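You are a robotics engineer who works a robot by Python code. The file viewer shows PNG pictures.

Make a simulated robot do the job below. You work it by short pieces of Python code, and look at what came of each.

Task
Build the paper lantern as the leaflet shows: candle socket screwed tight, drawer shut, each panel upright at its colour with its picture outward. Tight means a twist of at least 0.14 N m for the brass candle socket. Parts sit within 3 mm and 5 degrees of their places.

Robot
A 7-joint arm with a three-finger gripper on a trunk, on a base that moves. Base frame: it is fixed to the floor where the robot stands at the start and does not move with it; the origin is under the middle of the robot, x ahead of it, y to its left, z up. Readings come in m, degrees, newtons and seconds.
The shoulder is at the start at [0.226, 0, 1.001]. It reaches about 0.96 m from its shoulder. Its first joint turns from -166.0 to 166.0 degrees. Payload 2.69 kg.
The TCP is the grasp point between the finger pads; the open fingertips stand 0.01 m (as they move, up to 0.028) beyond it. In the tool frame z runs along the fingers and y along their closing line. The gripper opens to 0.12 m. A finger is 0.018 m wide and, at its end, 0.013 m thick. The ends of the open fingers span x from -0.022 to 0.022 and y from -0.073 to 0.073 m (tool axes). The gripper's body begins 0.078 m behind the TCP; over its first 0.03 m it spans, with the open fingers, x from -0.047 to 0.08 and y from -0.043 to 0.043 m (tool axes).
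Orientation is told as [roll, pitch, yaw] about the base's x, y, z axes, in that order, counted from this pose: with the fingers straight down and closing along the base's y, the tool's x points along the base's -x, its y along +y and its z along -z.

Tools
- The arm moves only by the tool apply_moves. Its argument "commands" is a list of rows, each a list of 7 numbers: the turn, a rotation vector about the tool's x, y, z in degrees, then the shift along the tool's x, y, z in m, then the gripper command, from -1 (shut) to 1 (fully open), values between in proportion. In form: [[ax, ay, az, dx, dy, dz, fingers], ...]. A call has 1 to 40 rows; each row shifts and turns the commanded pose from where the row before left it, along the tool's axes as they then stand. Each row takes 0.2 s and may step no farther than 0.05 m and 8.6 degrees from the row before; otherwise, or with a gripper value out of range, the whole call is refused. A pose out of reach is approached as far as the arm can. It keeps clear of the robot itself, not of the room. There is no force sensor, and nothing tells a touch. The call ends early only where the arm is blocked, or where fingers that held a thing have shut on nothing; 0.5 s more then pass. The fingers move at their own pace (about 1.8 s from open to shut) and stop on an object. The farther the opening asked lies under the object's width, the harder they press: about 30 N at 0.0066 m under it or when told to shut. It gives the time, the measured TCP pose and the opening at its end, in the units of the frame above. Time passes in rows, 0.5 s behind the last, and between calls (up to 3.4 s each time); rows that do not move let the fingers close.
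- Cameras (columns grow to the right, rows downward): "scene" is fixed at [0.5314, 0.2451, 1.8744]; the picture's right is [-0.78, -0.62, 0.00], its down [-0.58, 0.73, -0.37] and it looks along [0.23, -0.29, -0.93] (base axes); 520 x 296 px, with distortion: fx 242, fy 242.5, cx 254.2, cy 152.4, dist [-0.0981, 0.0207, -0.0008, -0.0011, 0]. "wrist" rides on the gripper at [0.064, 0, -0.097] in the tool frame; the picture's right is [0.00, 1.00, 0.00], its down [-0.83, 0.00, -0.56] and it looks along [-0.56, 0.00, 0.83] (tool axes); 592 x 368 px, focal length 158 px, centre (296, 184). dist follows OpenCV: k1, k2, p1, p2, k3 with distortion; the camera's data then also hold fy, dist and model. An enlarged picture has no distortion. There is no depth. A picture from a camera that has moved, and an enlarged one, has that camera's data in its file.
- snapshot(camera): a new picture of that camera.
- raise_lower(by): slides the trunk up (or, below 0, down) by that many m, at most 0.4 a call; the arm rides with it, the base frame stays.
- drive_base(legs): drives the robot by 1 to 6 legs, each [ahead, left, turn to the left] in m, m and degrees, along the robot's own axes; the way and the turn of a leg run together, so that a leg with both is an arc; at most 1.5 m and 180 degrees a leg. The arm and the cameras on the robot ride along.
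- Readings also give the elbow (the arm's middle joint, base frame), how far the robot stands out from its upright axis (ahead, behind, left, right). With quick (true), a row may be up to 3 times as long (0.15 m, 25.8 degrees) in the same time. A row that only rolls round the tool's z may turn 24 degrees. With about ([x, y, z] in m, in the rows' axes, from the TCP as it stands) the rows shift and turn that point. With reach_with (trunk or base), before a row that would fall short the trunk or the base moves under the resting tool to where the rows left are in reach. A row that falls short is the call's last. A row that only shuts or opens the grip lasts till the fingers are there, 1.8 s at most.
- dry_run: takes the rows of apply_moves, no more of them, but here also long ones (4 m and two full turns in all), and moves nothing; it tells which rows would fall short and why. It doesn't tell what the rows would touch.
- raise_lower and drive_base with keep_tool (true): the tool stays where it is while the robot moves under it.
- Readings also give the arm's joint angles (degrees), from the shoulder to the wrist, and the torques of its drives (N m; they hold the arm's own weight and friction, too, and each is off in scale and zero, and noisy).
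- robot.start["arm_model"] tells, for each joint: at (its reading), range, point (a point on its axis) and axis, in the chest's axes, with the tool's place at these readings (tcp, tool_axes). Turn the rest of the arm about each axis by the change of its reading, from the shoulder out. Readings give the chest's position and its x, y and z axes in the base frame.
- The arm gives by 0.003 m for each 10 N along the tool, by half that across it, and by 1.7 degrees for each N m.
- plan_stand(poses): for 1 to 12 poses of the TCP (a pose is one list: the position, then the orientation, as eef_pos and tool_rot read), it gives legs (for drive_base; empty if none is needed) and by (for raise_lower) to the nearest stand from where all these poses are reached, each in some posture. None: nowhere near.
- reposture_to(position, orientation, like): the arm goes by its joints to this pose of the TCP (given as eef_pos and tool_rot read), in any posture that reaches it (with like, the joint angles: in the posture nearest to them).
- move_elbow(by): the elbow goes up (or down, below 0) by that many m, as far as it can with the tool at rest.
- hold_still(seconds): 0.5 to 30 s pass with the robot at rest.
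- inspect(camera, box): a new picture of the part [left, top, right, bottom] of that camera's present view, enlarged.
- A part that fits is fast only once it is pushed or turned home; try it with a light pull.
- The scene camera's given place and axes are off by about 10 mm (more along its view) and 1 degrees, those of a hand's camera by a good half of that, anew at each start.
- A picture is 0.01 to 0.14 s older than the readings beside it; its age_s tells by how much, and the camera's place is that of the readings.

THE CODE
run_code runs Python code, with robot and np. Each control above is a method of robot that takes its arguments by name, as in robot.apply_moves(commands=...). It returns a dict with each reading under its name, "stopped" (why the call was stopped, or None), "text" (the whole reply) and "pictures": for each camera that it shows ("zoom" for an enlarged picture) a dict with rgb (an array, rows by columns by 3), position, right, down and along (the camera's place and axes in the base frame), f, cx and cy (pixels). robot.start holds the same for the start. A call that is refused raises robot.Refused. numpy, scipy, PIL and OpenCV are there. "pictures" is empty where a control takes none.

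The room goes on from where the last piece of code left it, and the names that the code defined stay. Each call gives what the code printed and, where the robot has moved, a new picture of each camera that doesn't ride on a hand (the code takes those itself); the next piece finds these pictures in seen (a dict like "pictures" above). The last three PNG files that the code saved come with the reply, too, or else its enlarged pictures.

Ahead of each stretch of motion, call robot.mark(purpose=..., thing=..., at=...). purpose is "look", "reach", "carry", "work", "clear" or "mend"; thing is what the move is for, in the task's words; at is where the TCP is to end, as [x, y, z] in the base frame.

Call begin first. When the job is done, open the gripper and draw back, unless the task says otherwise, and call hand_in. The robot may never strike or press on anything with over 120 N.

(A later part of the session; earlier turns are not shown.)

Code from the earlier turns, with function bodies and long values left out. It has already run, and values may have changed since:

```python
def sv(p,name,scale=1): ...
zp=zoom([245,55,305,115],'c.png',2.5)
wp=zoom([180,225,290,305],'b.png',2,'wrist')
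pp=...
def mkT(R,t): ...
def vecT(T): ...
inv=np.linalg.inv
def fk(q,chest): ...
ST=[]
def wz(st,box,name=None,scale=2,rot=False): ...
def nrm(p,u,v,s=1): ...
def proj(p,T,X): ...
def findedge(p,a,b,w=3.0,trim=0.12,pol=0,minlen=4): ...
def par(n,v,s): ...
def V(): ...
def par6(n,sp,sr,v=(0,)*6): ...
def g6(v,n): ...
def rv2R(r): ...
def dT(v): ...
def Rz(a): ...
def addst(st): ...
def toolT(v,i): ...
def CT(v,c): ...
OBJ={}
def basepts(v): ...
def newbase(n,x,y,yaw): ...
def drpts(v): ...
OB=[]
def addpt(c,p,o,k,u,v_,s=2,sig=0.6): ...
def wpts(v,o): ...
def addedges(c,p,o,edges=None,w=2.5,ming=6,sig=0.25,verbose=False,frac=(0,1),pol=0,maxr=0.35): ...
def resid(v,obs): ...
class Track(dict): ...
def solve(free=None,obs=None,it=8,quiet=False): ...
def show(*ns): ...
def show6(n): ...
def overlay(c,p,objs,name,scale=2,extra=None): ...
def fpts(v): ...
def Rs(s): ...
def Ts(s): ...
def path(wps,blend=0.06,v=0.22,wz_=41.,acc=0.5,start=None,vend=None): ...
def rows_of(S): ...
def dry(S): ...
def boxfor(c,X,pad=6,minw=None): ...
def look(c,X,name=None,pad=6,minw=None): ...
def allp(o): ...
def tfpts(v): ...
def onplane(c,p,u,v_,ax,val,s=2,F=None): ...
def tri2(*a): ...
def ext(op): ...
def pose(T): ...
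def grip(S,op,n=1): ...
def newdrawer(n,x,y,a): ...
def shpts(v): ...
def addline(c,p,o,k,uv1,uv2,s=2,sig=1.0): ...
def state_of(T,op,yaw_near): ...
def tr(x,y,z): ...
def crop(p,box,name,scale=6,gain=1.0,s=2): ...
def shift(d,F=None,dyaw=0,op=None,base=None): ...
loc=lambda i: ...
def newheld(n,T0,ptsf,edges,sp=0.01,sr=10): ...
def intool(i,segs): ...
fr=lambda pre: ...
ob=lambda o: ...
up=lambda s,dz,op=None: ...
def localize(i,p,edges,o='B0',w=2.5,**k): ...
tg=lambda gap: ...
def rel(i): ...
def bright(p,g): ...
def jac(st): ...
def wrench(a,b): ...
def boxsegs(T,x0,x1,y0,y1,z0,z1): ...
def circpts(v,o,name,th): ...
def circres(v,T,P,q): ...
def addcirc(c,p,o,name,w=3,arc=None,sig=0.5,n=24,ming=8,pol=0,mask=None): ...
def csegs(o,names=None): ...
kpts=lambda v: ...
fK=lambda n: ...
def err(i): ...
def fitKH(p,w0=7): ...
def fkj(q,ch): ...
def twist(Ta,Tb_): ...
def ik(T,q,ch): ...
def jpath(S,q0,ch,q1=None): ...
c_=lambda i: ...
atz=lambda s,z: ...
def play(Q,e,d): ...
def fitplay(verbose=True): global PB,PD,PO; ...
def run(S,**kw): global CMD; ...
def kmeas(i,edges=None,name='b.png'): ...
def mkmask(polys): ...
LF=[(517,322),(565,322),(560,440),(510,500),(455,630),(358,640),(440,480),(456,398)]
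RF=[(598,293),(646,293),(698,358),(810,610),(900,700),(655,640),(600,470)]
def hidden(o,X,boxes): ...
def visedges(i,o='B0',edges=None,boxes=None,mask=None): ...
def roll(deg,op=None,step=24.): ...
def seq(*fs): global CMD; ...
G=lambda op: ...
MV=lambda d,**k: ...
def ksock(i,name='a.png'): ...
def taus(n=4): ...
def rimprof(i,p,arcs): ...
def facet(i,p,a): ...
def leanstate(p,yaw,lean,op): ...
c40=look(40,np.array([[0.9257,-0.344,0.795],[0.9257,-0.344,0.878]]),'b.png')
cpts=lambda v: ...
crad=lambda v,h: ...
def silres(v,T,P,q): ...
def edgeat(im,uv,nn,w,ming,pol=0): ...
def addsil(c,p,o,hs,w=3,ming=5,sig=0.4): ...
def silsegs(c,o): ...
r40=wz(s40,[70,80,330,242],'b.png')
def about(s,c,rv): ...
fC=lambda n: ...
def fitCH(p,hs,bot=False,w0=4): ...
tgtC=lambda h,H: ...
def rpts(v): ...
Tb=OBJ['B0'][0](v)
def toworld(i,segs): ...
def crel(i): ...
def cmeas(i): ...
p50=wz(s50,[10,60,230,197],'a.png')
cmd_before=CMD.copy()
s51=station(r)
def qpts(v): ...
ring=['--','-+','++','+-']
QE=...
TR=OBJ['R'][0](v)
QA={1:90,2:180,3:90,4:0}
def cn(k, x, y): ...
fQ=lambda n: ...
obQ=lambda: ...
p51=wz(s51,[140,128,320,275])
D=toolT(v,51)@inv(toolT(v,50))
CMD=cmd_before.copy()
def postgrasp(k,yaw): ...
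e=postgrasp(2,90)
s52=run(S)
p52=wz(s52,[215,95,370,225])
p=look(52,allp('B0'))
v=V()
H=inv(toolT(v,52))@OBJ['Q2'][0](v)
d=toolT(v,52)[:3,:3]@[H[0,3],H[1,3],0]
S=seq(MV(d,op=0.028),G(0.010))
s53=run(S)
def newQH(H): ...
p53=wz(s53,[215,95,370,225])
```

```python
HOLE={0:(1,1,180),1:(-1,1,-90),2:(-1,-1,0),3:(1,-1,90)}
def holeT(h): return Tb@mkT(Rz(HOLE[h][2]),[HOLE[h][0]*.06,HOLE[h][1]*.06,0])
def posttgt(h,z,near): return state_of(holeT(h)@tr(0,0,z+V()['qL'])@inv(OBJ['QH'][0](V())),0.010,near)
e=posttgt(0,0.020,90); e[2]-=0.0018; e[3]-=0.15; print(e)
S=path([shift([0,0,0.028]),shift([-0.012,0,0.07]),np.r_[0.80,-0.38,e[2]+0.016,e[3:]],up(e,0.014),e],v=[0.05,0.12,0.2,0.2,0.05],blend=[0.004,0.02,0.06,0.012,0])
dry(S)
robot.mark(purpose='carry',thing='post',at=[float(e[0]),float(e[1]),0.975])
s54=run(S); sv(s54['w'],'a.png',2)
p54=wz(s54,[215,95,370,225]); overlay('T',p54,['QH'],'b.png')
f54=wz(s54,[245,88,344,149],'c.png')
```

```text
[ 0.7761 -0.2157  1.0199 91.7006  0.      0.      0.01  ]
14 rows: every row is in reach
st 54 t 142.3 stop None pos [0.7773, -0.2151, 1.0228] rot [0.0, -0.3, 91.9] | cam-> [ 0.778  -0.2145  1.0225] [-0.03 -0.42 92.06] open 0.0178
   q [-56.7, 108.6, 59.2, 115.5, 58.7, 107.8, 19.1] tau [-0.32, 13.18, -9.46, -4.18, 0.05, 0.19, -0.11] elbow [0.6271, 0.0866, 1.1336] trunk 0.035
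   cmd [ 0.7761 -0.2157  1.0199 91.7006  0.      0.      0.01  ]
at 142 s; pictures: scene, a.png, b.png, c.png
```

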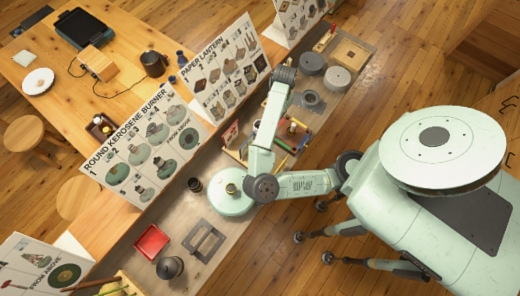

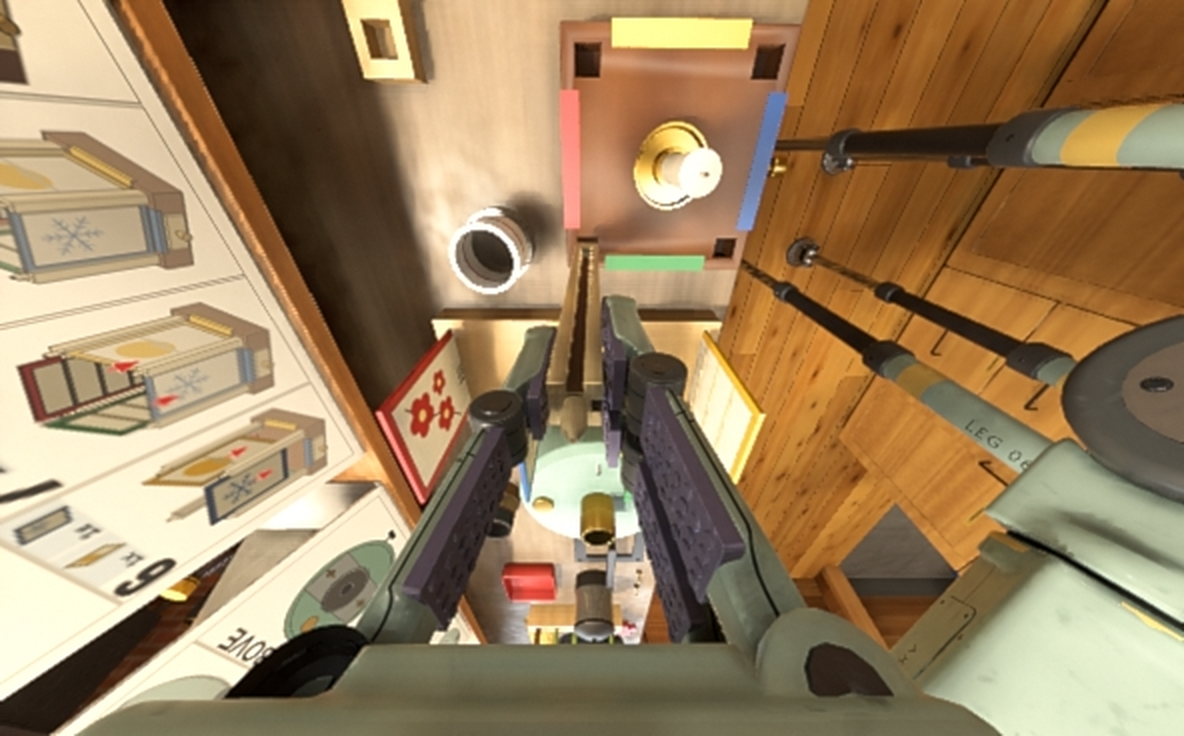

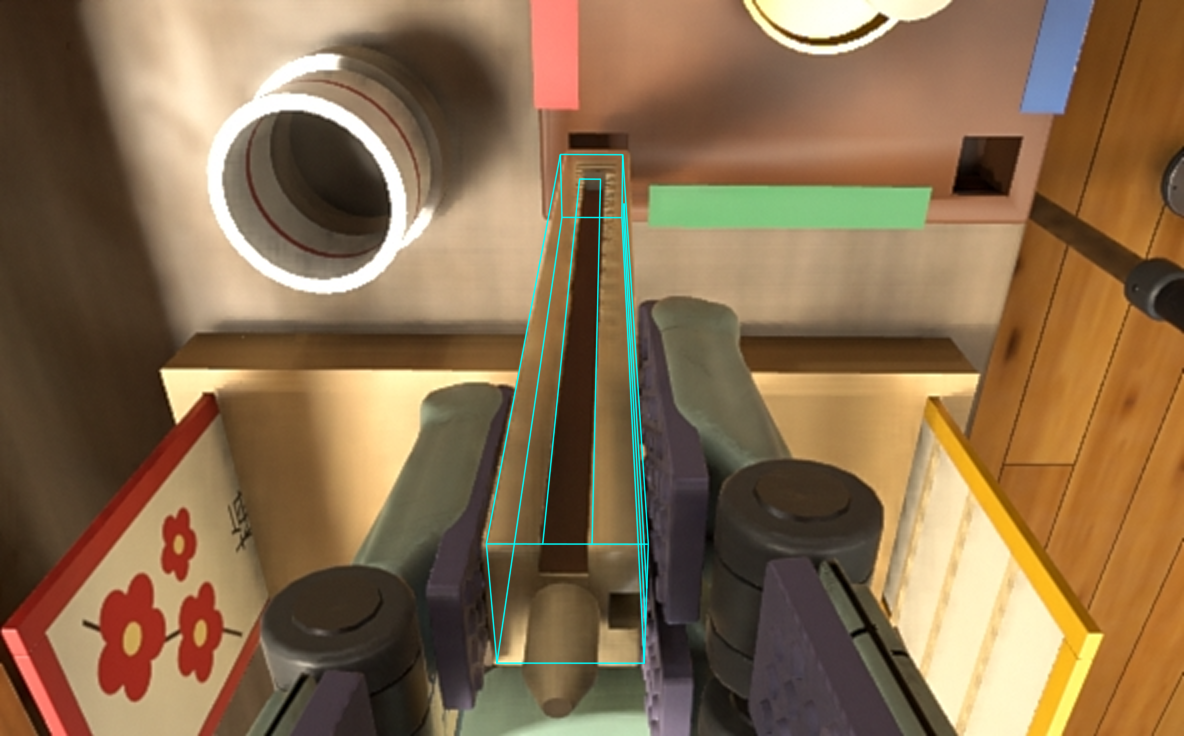

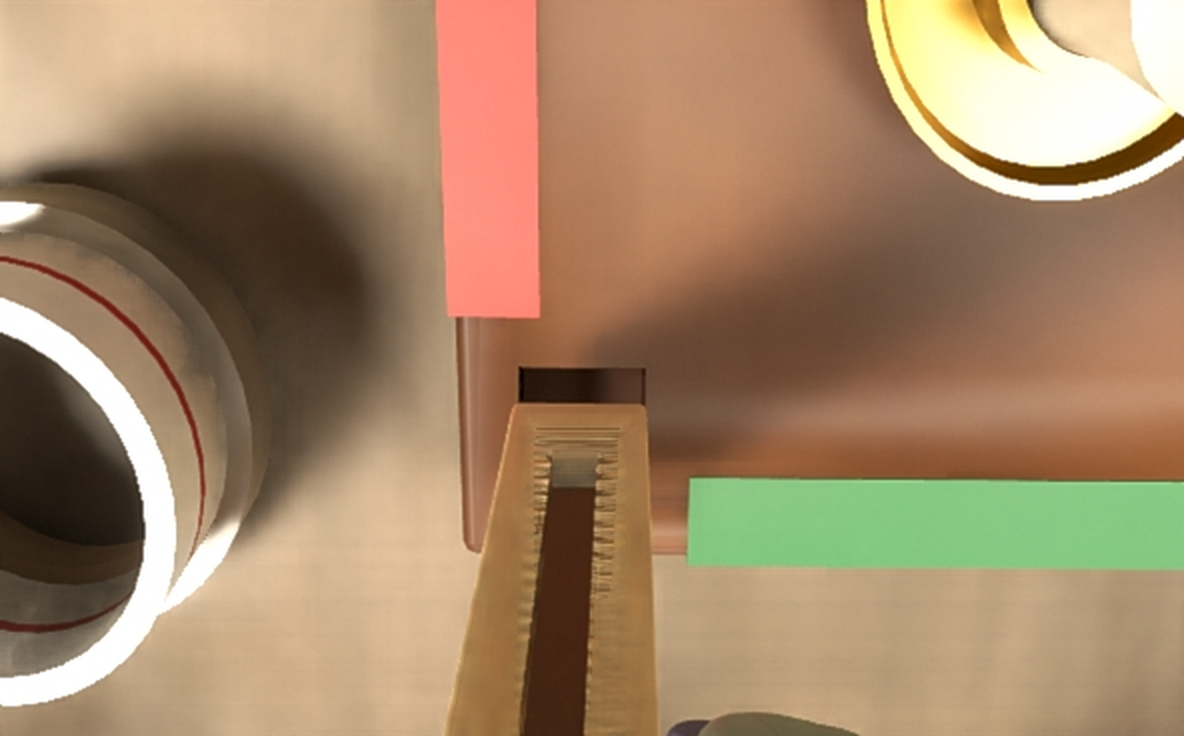

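```python
MASKP=mkmask([LF,RF,[(572,238),(602,238),(612,450),(540,450)]]); MASK=MASKP
def locbase(i,pad=4):
    p=look(i,allp('B0'),pad=pad); localize(i,p,visedges(i),w=4); return p
b54=locbase(54)
def hn(x,y):  # corner name from its side in tool axes
    p=OBJ['QH'][0](V())[:3,:3].T@[x,y,0]; return ('+' if p[0]>0 else '-')+('+' if p[1]>0 else '-')
addpt('T',f54,'QH','b'+hn(1,-1),513,405,2,1);addpt('T',f54,'QH','b'+hn(1,1),646,405,2,1)
addpt('T',p54,'QH','tip',557,708,2,0.6)
addline('T',f54,'QH',('gye-','gye+'),(553,457),(597,457),sig=0.7)
fQH=lambda n:n.startswith('QH_')
solve(lambda n:fQH(n) or n=='qL',ob('QH'))
eF=[('t'+hn(1,-1),'b'+hn(1,-1),(0.35,1)),('t'+hn(1,1),'b'+hn(1,1),(0.35,1)),('b'+hn(1,-1),'b'+hn(1,1))]
print(addedges('T',f54,'QH',eF,w=2,verbose=True,ming=3,maxr=.6)); solve(lambda n:fQH(n) or n in('qL','qW'),ob('QH')); show6('QH_'); show('qL','qW')
overlay('T',f54,['QH'],'a.png')
v=V(); M=inv(holeT(0))@toolT(v,54)@OBJ['QH'][0](v); print((M@[0,0,-v['qL'],1])[:3])
P=wpts(v,'QH'); fw_=(toolT(v,54)@np.r_[P['foot'],1])[:3]
zs=look('S',np.array([fw_]),'c.png'); uv,_=proj(zs,CT(v,'S'),fw_); print(uv)
overlay('S',zs,[],'b.png',scale=3,extra=toworld(54,[(P[a],P[b]) for a,b in QE[:12]]))
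```

```text
rms 0.84 n 54 last step 0.00129
edges 27 tool (array([ 0.7776, -0.2153,  1.0224]), array([-0.08, -0.33, 92.01]))
rms 0.16 n 8 last step 2.29e-09
('t-+', 'b-+', (0.35, 1)) (32.0, 0.24)
('t++', 'b++', (0.35, 1)) (30.0, 0.11)
('b-+', 'b++') (66.3, 0.03)
3
rms 0.89 n 14 last step 0.0183
QH_ [-0.47 -0.75 -0.42] [ 0.61 -0.68 -0.01] sd [0.08 0.45 0.45] [0.12 0.04 0.28]
qL=0.1880(0.0007)  qW=0.0088(0.0000)
[-0.     -0.0001  0.0203]
[[256.1033 147.6639]]
at 142 s; pictures: a.png, c.png, b.png
```

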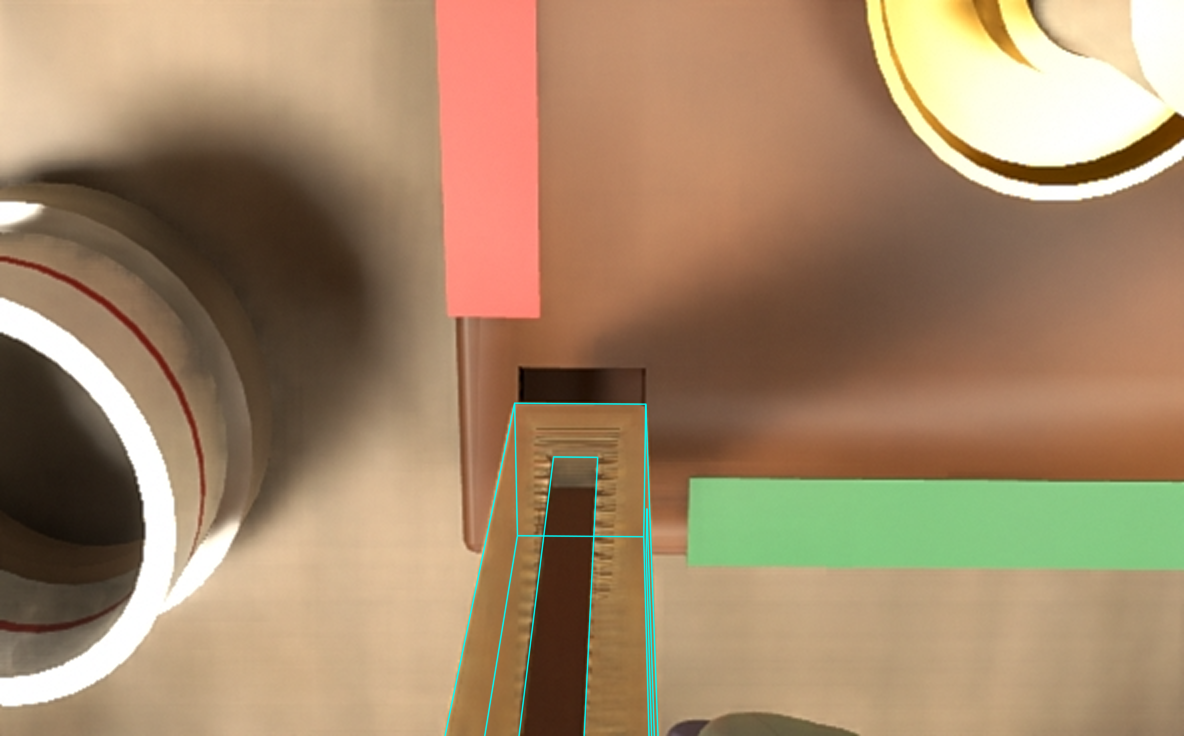

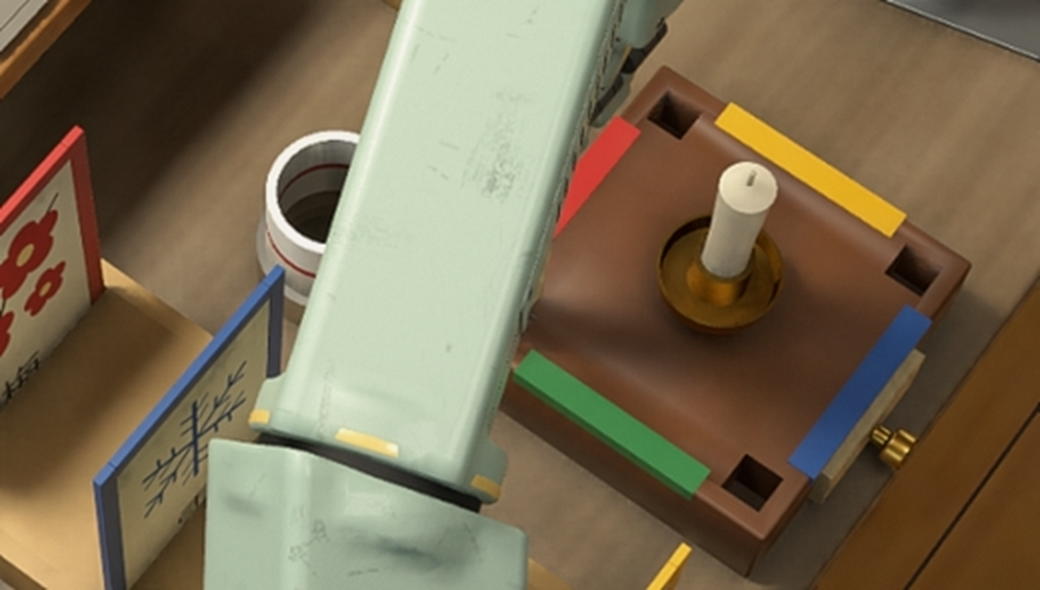

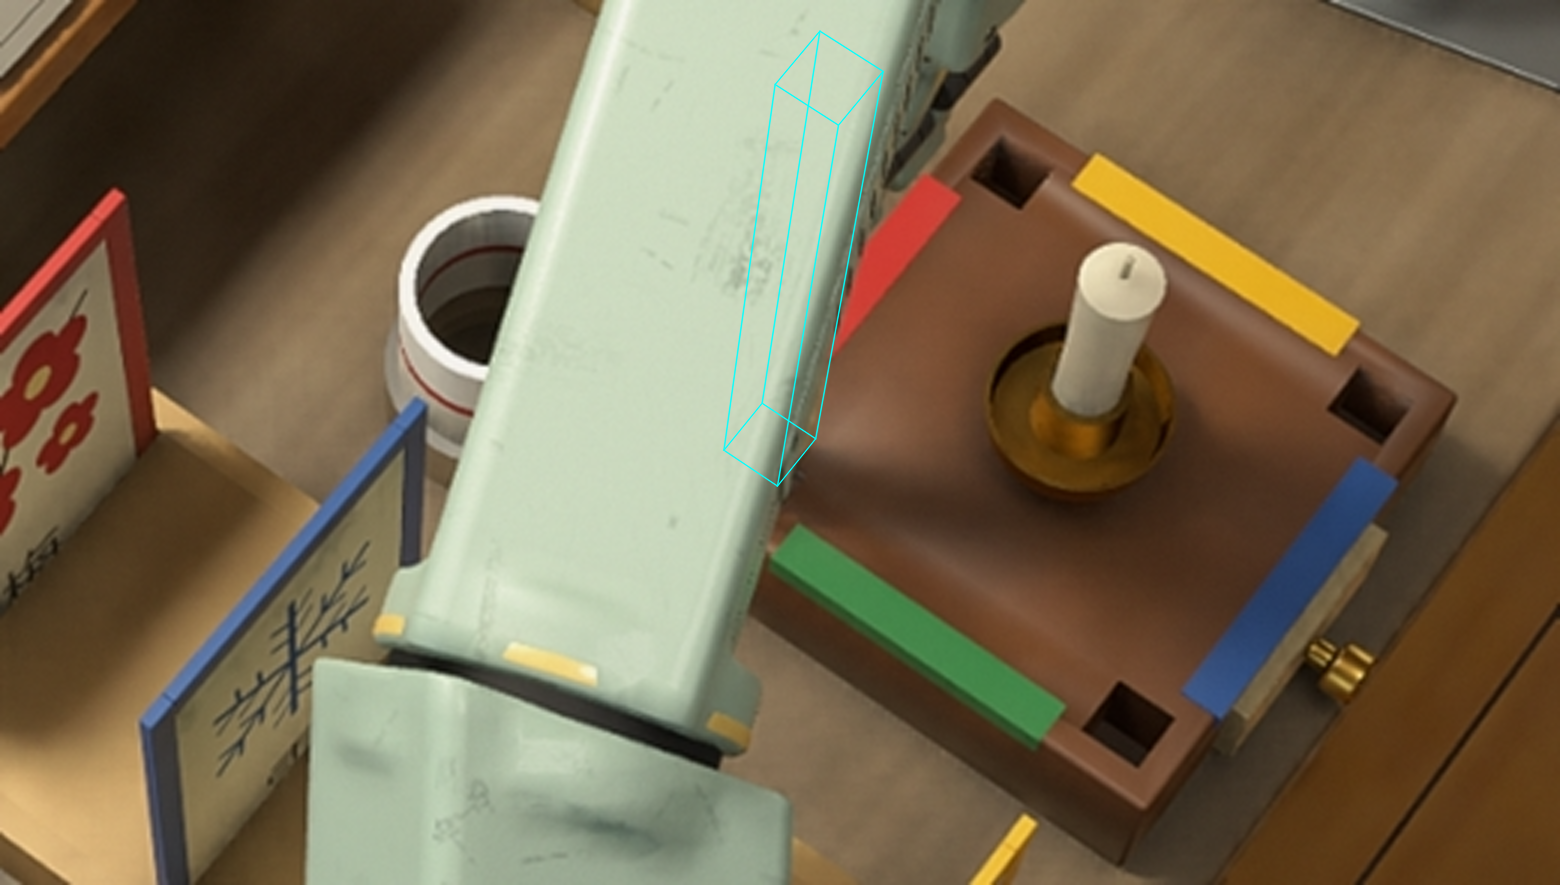

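```python
v=V()
np.set_printoptions(precision=4,suppress=True)
Trel=np.linalg.inv(holeT(0))@toolT(v,54)@OBJ['QH'][0](v)
print(Trel)
print(CMD)
```

```text
[[ 0.9999 -0.0026 -0.0104 -0.002 ]
 [ 0.0025  1.     -0.005  -0.001 ]
 [ 0.0104  0.005   0.9999  0.2083]
 [ 0.      0.      0.      1.    ]]
[ 0.7761 -0.2157  1.0199 91.7006  0.      0.      0.01  ]
at 142 s; pictures: none, as the robot has not moved
```

```python
st=ST[54]
w=robot.snapshot(camera='wrist')['pictures']['wrist']; sv(w,'a.png',2)
z=wz(st,[245,88,344,149],'b.png')
overlay(54,z,['B0'],'c.png',2,extra=[(toolT(V(),54)[:3,:3]@a+toolT(V(),54)[:3,3],toolT(V(),54)[:3,:3]@b+toolT(V(),54)[:3,3]) for a,b in [(wpts(V(),'QH')[e[0]],wpts(V(),'QH')[e[1]]) for e in OBJ['QH'][2]]])
print(OBJ['QH'][2]); print(OBJ['B0'][2]); print(eF)
print({k:round(V()[k],5) for k in V() if k.startswith('q')})
print([(q['c'],q['k']) for q in ob('QH')])
```

```text
[('t--', 'b--'), ('t-+', 'b-+'), ('t++', 'b++'), ('t+-', 'b+-'), ('t--', 't-+'), ('t-+', 't++'), ('t++', 't+-'), ('t+-', 't--'), ('b--', 'b-+'), ('b-+', 'b++'), ('b++', 'b+-'), ('b+-', 'b--'), ('gxt-', 'gxe-'), ('gxt+', 'gxe+'), ('gyt-', 'gye-'), ('gyt+', 'gye+'), ('gxe-', 'gxe+'), ('gye-', 'gye+')]
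[('ro-', 'ro+'), ('ro+', 'ri+'), ('ri+', 'ri-'), ('ri-', 'ro-'), ('go-', 'go+'), ('go+', 'gi+'), ('gi+', 'gi-'), ('gi-', 'go-'), ('bo-', 'bo+'), ('bo+', 'bi+'), ('bi+', 'bi-'), ('bi-', 'bo-'), ('yo-', 'yo+'), ('yo+', 'yi+'), ('yi+', 'yi-'), ('yi-', 'yo-'), ('h00', 'h01'), ('h01', 'h02'), ('h02', 'h03'), ('h03', 'h00'), ('h10', 'h11'), ('h11', 'h12'), ('h12', 'h13'), ('h13', 'h10'), ('h20', 'h21'), ('h21', 'h22'), ('h22', 'h23'), ('h23', 'h20'), ('h30', 'h31'), ('h31', 'h32'), ('h32', 'h33'), ('h33', 'h30')]
[('t-+', 'b-+', (0.35, 1)), ('t++', 'b++', (0.35, 1)), ('b-+', 'b++')]
{'qW': np.float64(0.00882), 'qL': np.float64(0.18801), 'qP': np.float64(0.01542), 'qG': np.float64(0.0027), 'qE': np.float64(0.16004), 'qD': 0.005}
[('T', ('b-+',)), ('T', ('b++',)), ('T', ('tip',)), ('T', ('gye-', 'gye+')), ('T', ('t-+', 'b-+')), ('T', ('t++', 'b++')), ('T', ('b-+', 'b++'))]
at 142 s; pictures: a.png, b.png, c.png
```

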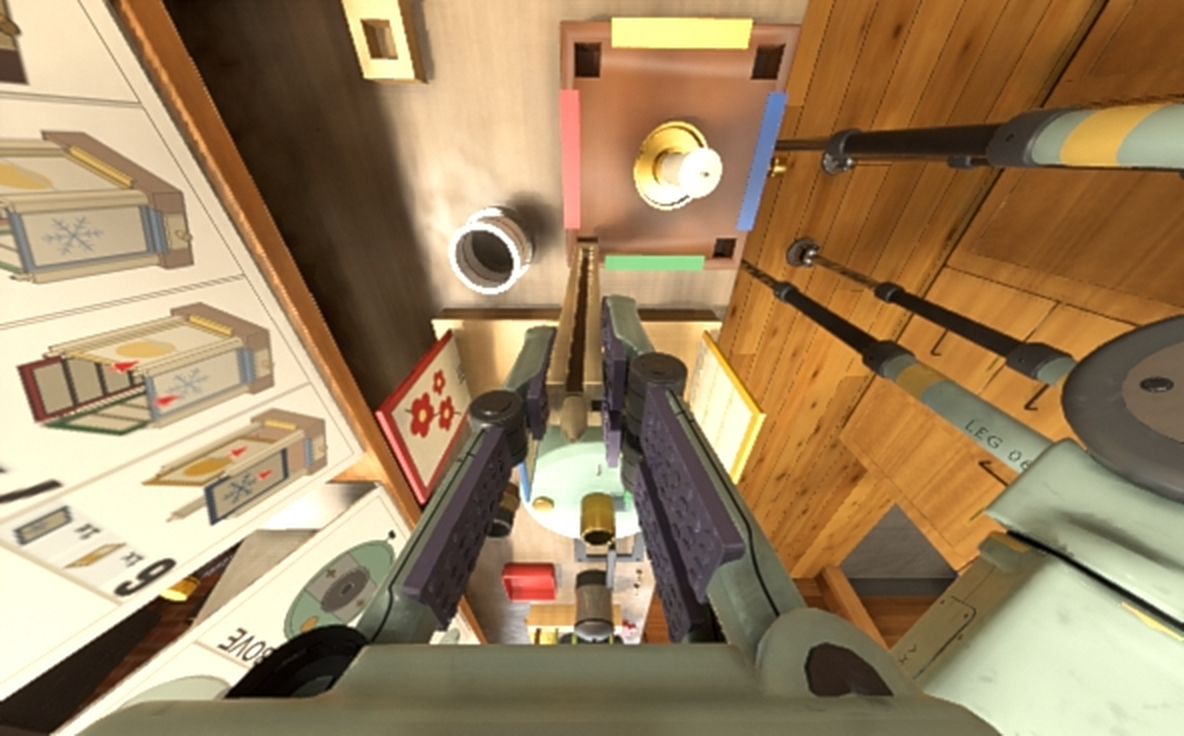

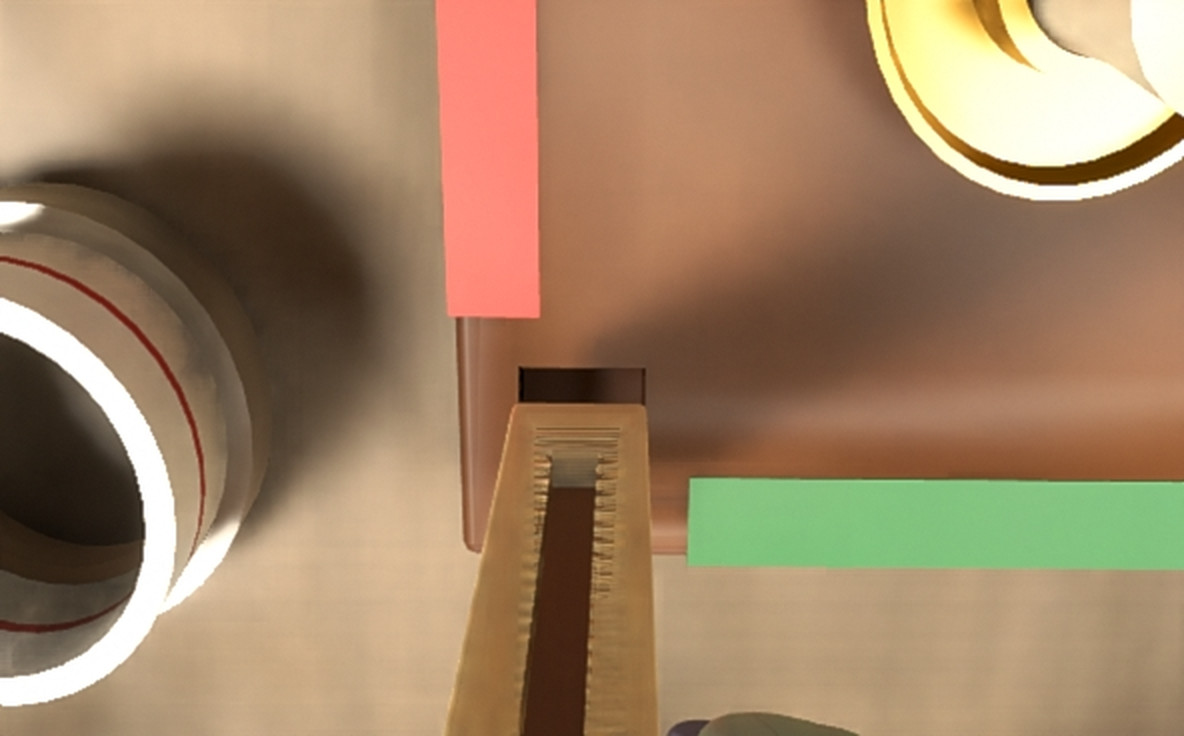

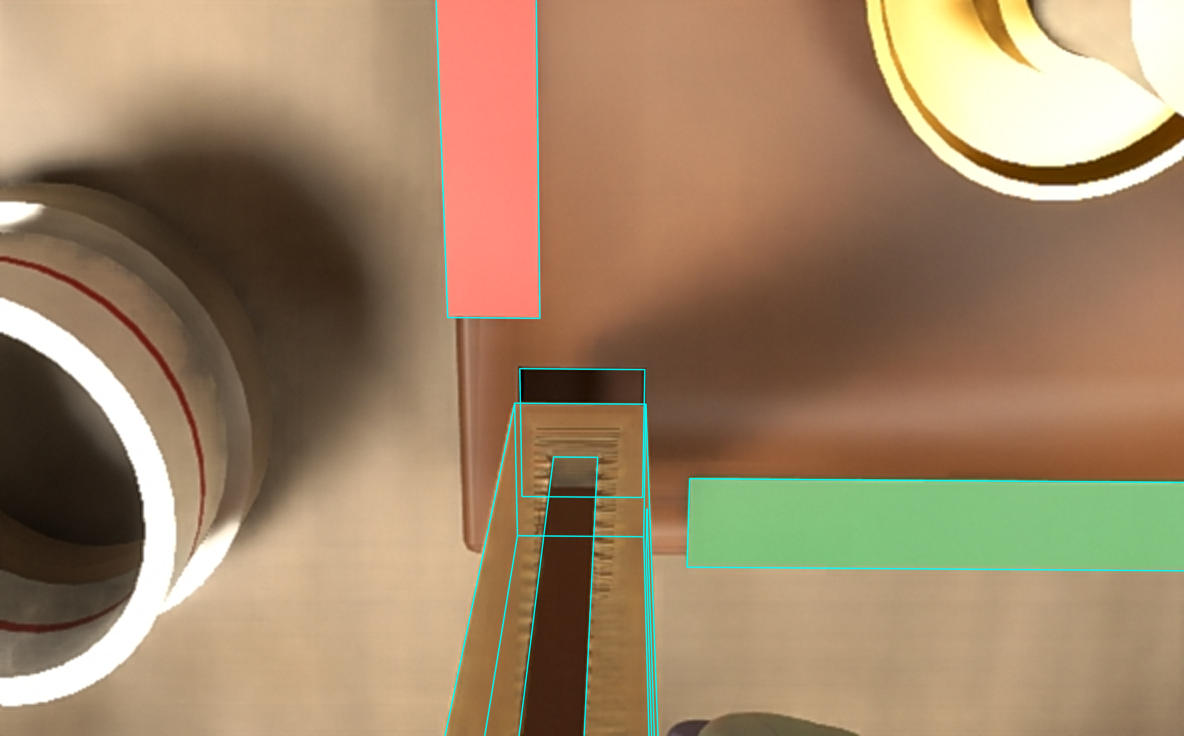

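```python
def relpost(i,h):
    v=V(); T=inv(holeT(h))@toolT(v,i)@OBJ['QH'][0](v); f=(T@np.r_[0,0,-v['qL'],1])[:3]
    print('foot mm',np.round(f*1000,2),'top mm',np.round(T[:3,3]*1000,2),'yaw %.2f'%np.degrees(np.arctan2(T[1,0],T[0,0]))); return T
def heldsegs(i,o):
    T=toolT(V(),i);P=wpts(V(),o); return [(T[:3,:3]@P[e[0]]+T[:3,3],T[:3,:3]@P[e[1]]+T[:3,3]) for e in OBJ[o][2]]
e=posttgt(0,0.004,92)-err(54); print(e,err(54))
robot.mark(purpose='carry',thing='post',at=[float(x) for x in e[:3]])
st=run(path([e],v=0.06)); i=st['i']
p=locbase(i); z=wz(st,[245,88,344,149],'b.png')
print(addedges('T',z,'QH',eF,w=3)); solve(fQH,ob('QH')); relpost(i,0)
overlay(i,z,['B0'],'c.png',2,extra=heldsegs(i,'QH'))
print(wrench(ST[i],ST[54]))
```

```text
[ 0.7743 -0.2168  1.0036 91.5567  0.3067 -0.5886  0.01  ] [ 0.0015  0.0004  0.0025  0.3071  0.3288 -0.0679  0.    ]
st 55 t 143.1 stop None pos [0.7758, -0.2162, 1.0063] rot [-0.8, -0.2, 91.4] | cam-> [ 0.7752 -0.2172  1.0047] [-0.78 -0.18 91.68] open 0.0178
   q [-57.2, 107.2, 60.1, 118.3, 60.5, 106.1, 18.7] tau [-0.29, 13.35, -9.56, -3.92, -0.07, 0.2, -0.17] elbow [0.626, 0.0909, 1.124] trunk 0.035
   cmd [ 0.7743 -0.2168  1.0036 91.5567  0.3067 -0.5886  0.01  ]
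rms 0.79 n 54 last step 0.00157
edges 27 tool (array([ 0.7754, -0.2169,  1.0054]), array([-0.82, -0.24, 91.43]))
3
rms 0.98 n 20 last step 0.0156
foot mm [-0.07  1.65  3.36] top mm [  0.38   0.45 191.37] yaw -0.44
[-1.1459 -0.195  -0.0048  0.0075 -0.1332  0.0598]
at 143 s; pictures: scene, b.png, c.png
```

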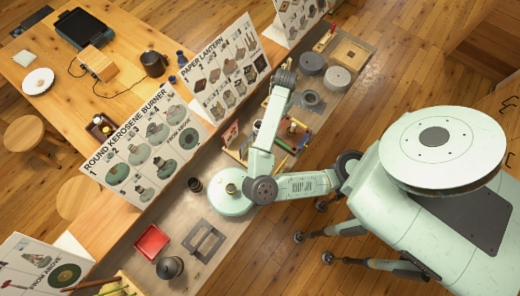

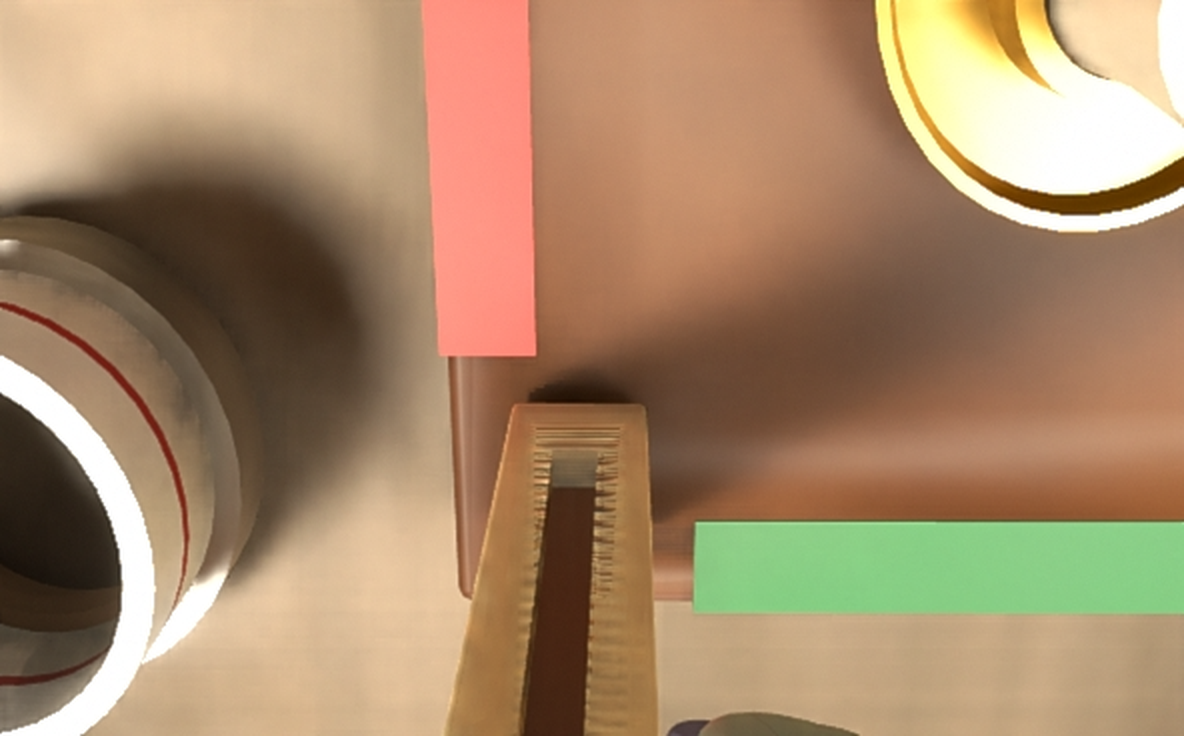

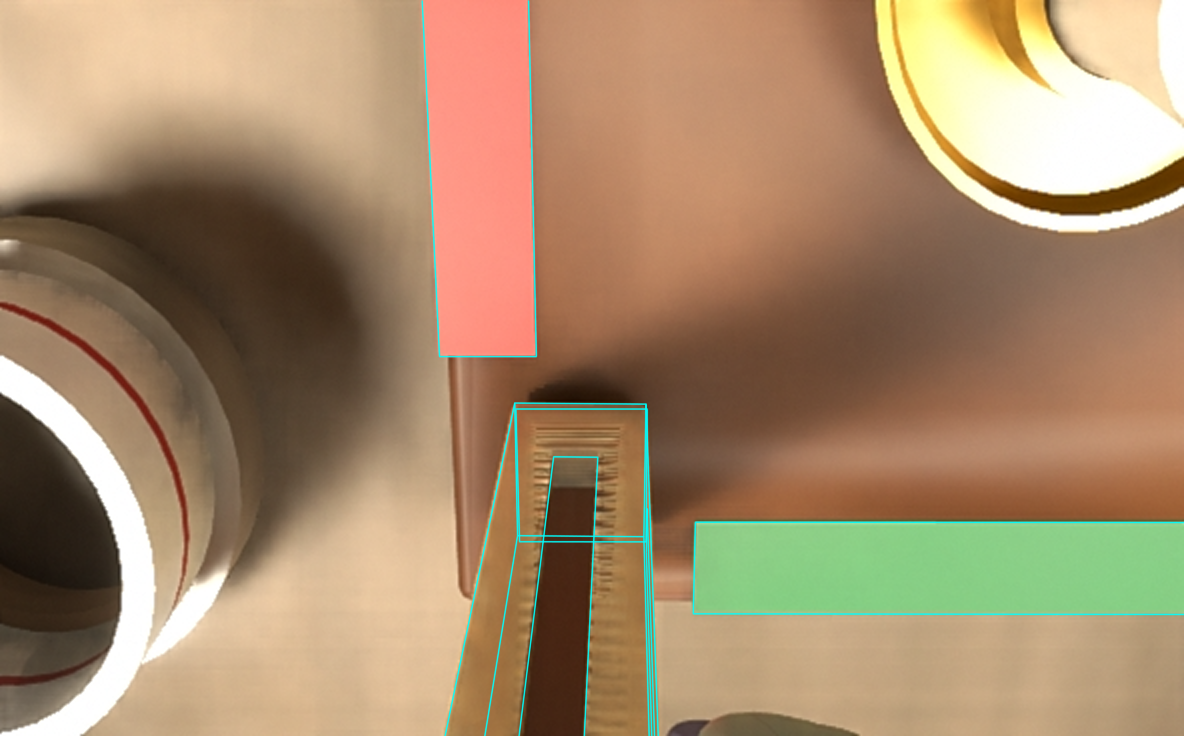

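```python
def meas_post(i,h,ref,box=[245,88,344,149]):
    p=locbase(i); z=wz(ST[i],box,'b.png')
    n=addedges('T',z,'QH',eF,w=3)
    # keep only the newest foot edges
    OB[:]=[q for q in OB if not(q['o']=='QH' and q['p']!=id(z) and q['k'] in [tuple(e[:2]) for e in eF]+[('b-+',),('b++',),('b+-',),('b--',),('gye-','gye+'),('gxe-','gxe+')])]
    solve(fQH,ob('QH')); print(n,'edges; inhand',np.round(g6(V(),'QH_')*np.r_[1e3,1e3,1e3,57.3,57.3,57.3],2)); T=relpost(i,h)
    overlay(i,z,['B0'],'c.png',2,extra=heldsegs(i,'QH')); print('F',np.round(wrench(ST[i],ST[ref]),2)); return T
e=shift([0.00007,-0.0016,-0.0022],F=holeT(0),dyaw=0.3)
st=run(path([e],v=0.03)); T=meas_post(st['i'],0,55)
```

```text
st 56 t 143.7 stop None pos [0.7757, -0.2163, 1.0039] rot [-0.7, -0.1, 91.9] | cam-> [ 0.7742 -0.2141  1.0033] [-0.73 -0.2  92.16] open 0.0178
   q [-57.6, 107.0, 60.3, 118.6, 60.6, 105.9, 18.4] tau [-1.03, 12.98, -9.87, -3.81, 0.04, 0.09, -0.19] elbow [0.6295, 0.0947, 1.1211] trunk 0.035
   cmd [ 0.7741 -0.2152  1.0014 91.8567  0.3067 -0.5886  0.01  ]
rms 0.84 n 54 last step 0.00217
edges 27 tool (array([ 0.7752, -0.2152,  1.0031]), array([-0.84, -0.22, 91.97]))
rms 0.97 n 8 last step 0.0193
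3 edges; inhand [-0.46 -0.48 -0.18  0.56 -0.69 -0.03]
foot mm [0.09 0.07 1.23] top mm [  0.58  -1.03 189.23] yaw 0.09
F [-1.71  2.26 -0.76 -0.6  -0.55  0.01]
at 144 s; pictures: scene, b.png, c.png
```

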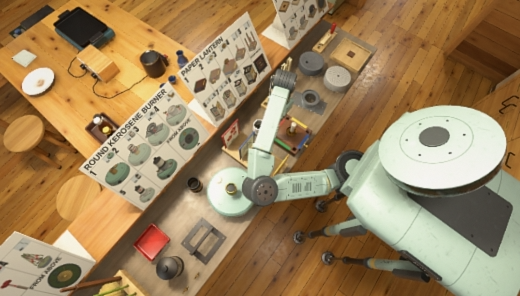

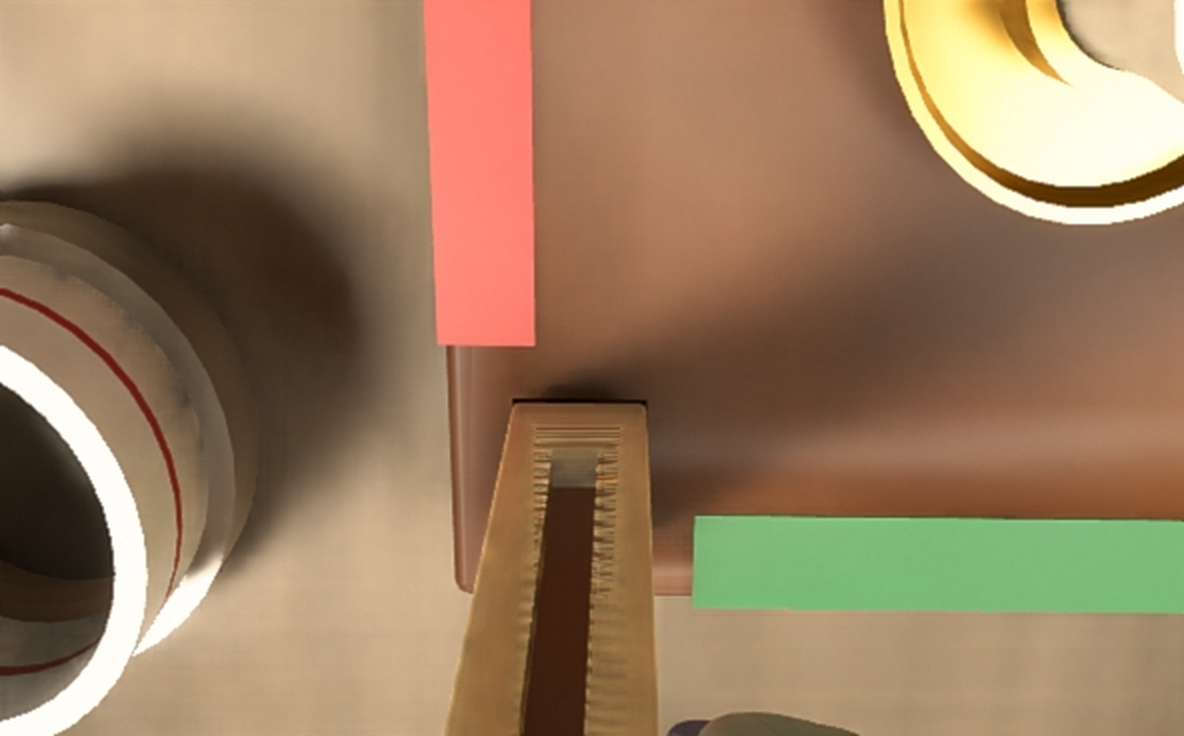

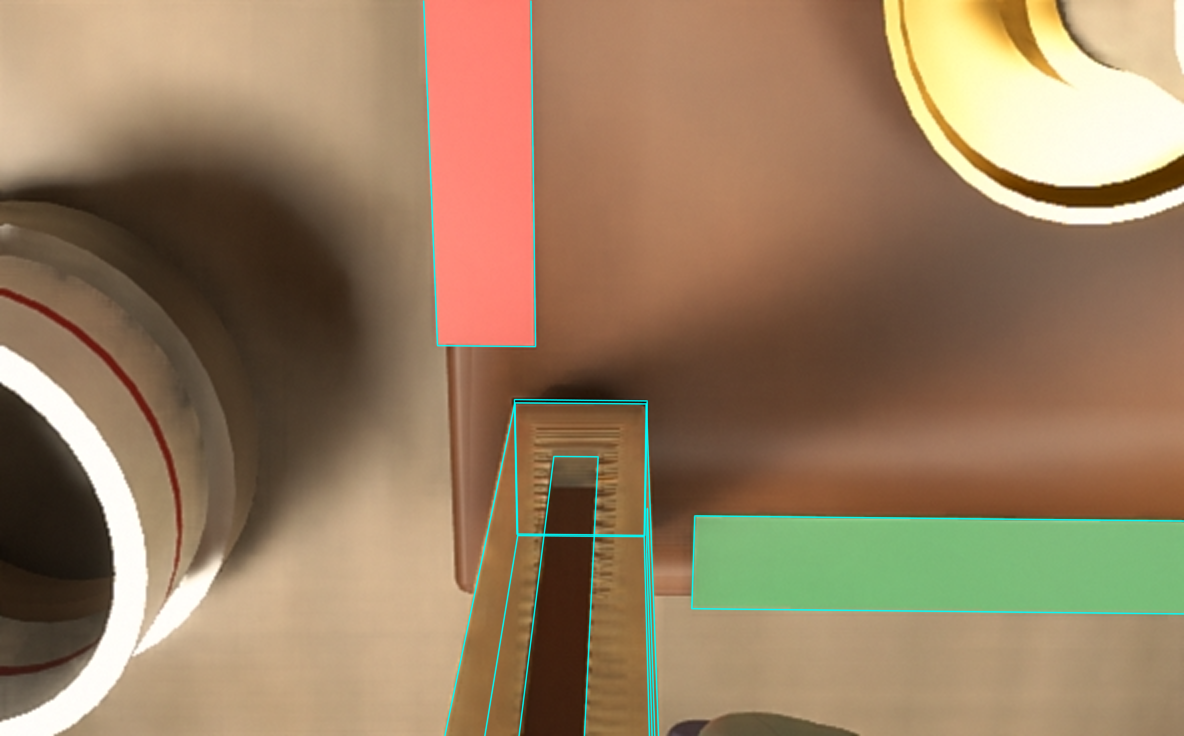

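```python
e=shift([0,0,-0.005],F=holeT(0))
st=run(path([e],v=0.02)); T=meas_post(st['i'],0,56)
```

```text
st 57 t 144.4 stop None pos [0.7754, -0.2152, 0.9979] rot [-0.7, -0.1, 91.9] | cam-> [ 0.7745 -0.2146  0.9982] [-0.64 -0.2  92.23] open 0.0178
   q [-57.6, 106.6, 60.8, 119.1, 61.1, 105.6, 18.3] tau [-1.38, 13.04, -10.34, -3.57, 0.06, 0.04, -0.14] elbow [0.6249, 0.0962, 1.1192] trunk 0.035
   cmd [ 0.7741 -0.2152  0.9964 91.8567  0.3067 -0.5886  0.01  ]
rms 0.72 n 50 last step 0.000416
edges 25 tool (array([ 0.7752, -0.2149,  0.9981]), array([-0.8 , -0.15, 92.  ]))
rms 1.04 n 8 last step 0.0322
3 edges; inhand [-0.49 -0.36 -0.05  0.4  -0.7  -0.13]
foot mm [ 0.23 -0.38 -3.62] top mm [  0.57  -1.18 184.38] yaw 0.02
F [-1.76  1.27  0.13 -0.33 -0.46 -0.06]
at 144 s; pictures: scene, b.png, c.png
```

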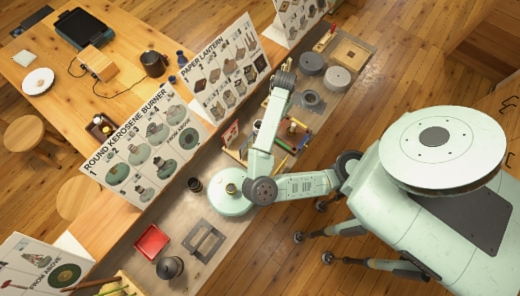

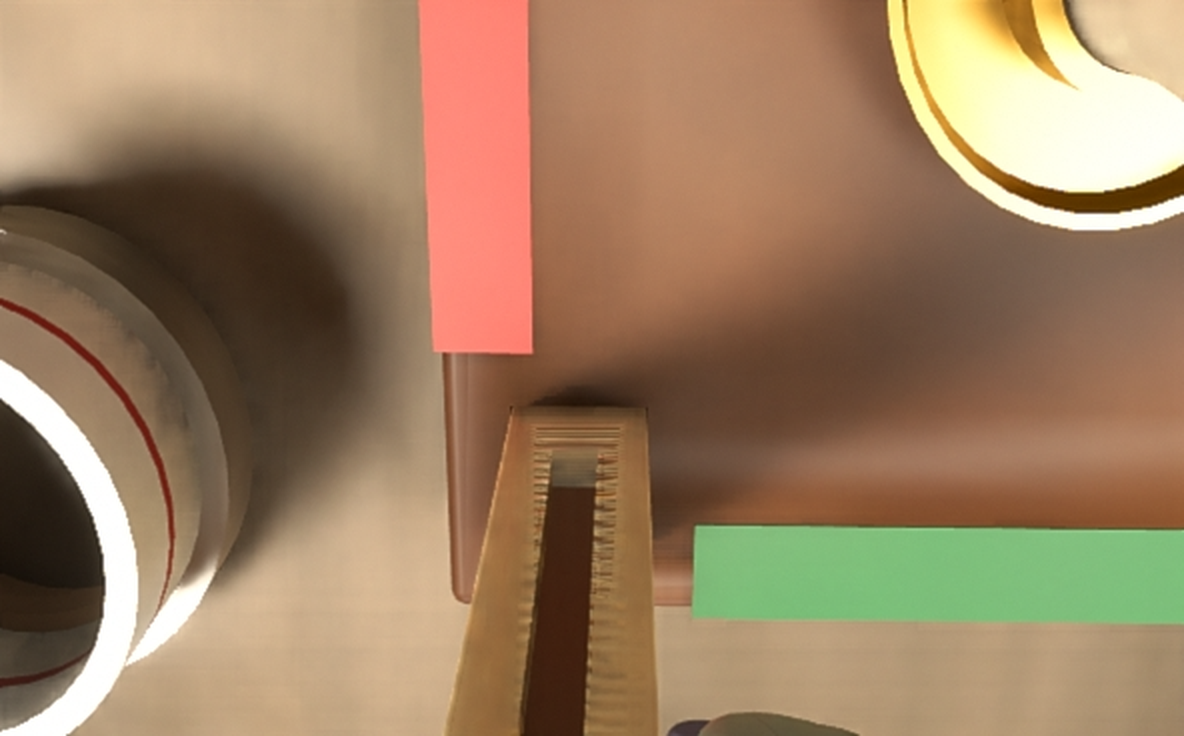

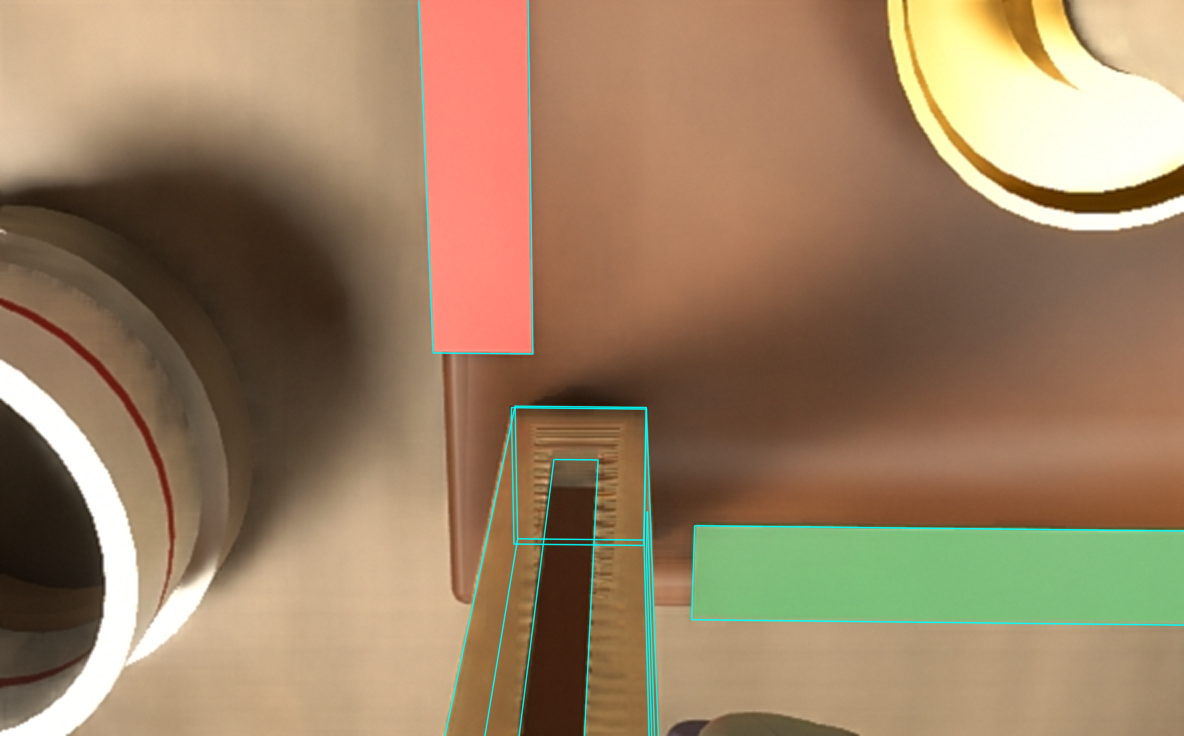

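```python
P=wpts(V(),'B0')
z2=look(57,np.array([P[f'h2{k}'] for k in range(4)]),pad=10); sv(bright(z2,3),'a.png',2)
ex=[]
for d in (0.02,0.028):
    for k in range(4): ex.append((P[f'h2{k}']-[0,0,d],P[f'h2{(k+1)%4}']-[0,0,d]))
overlay(57,bright(z2,3),['B0'],'b.png',2,extra=ex)
```

```text
at 144 s; pictures: a.png, b.png
```

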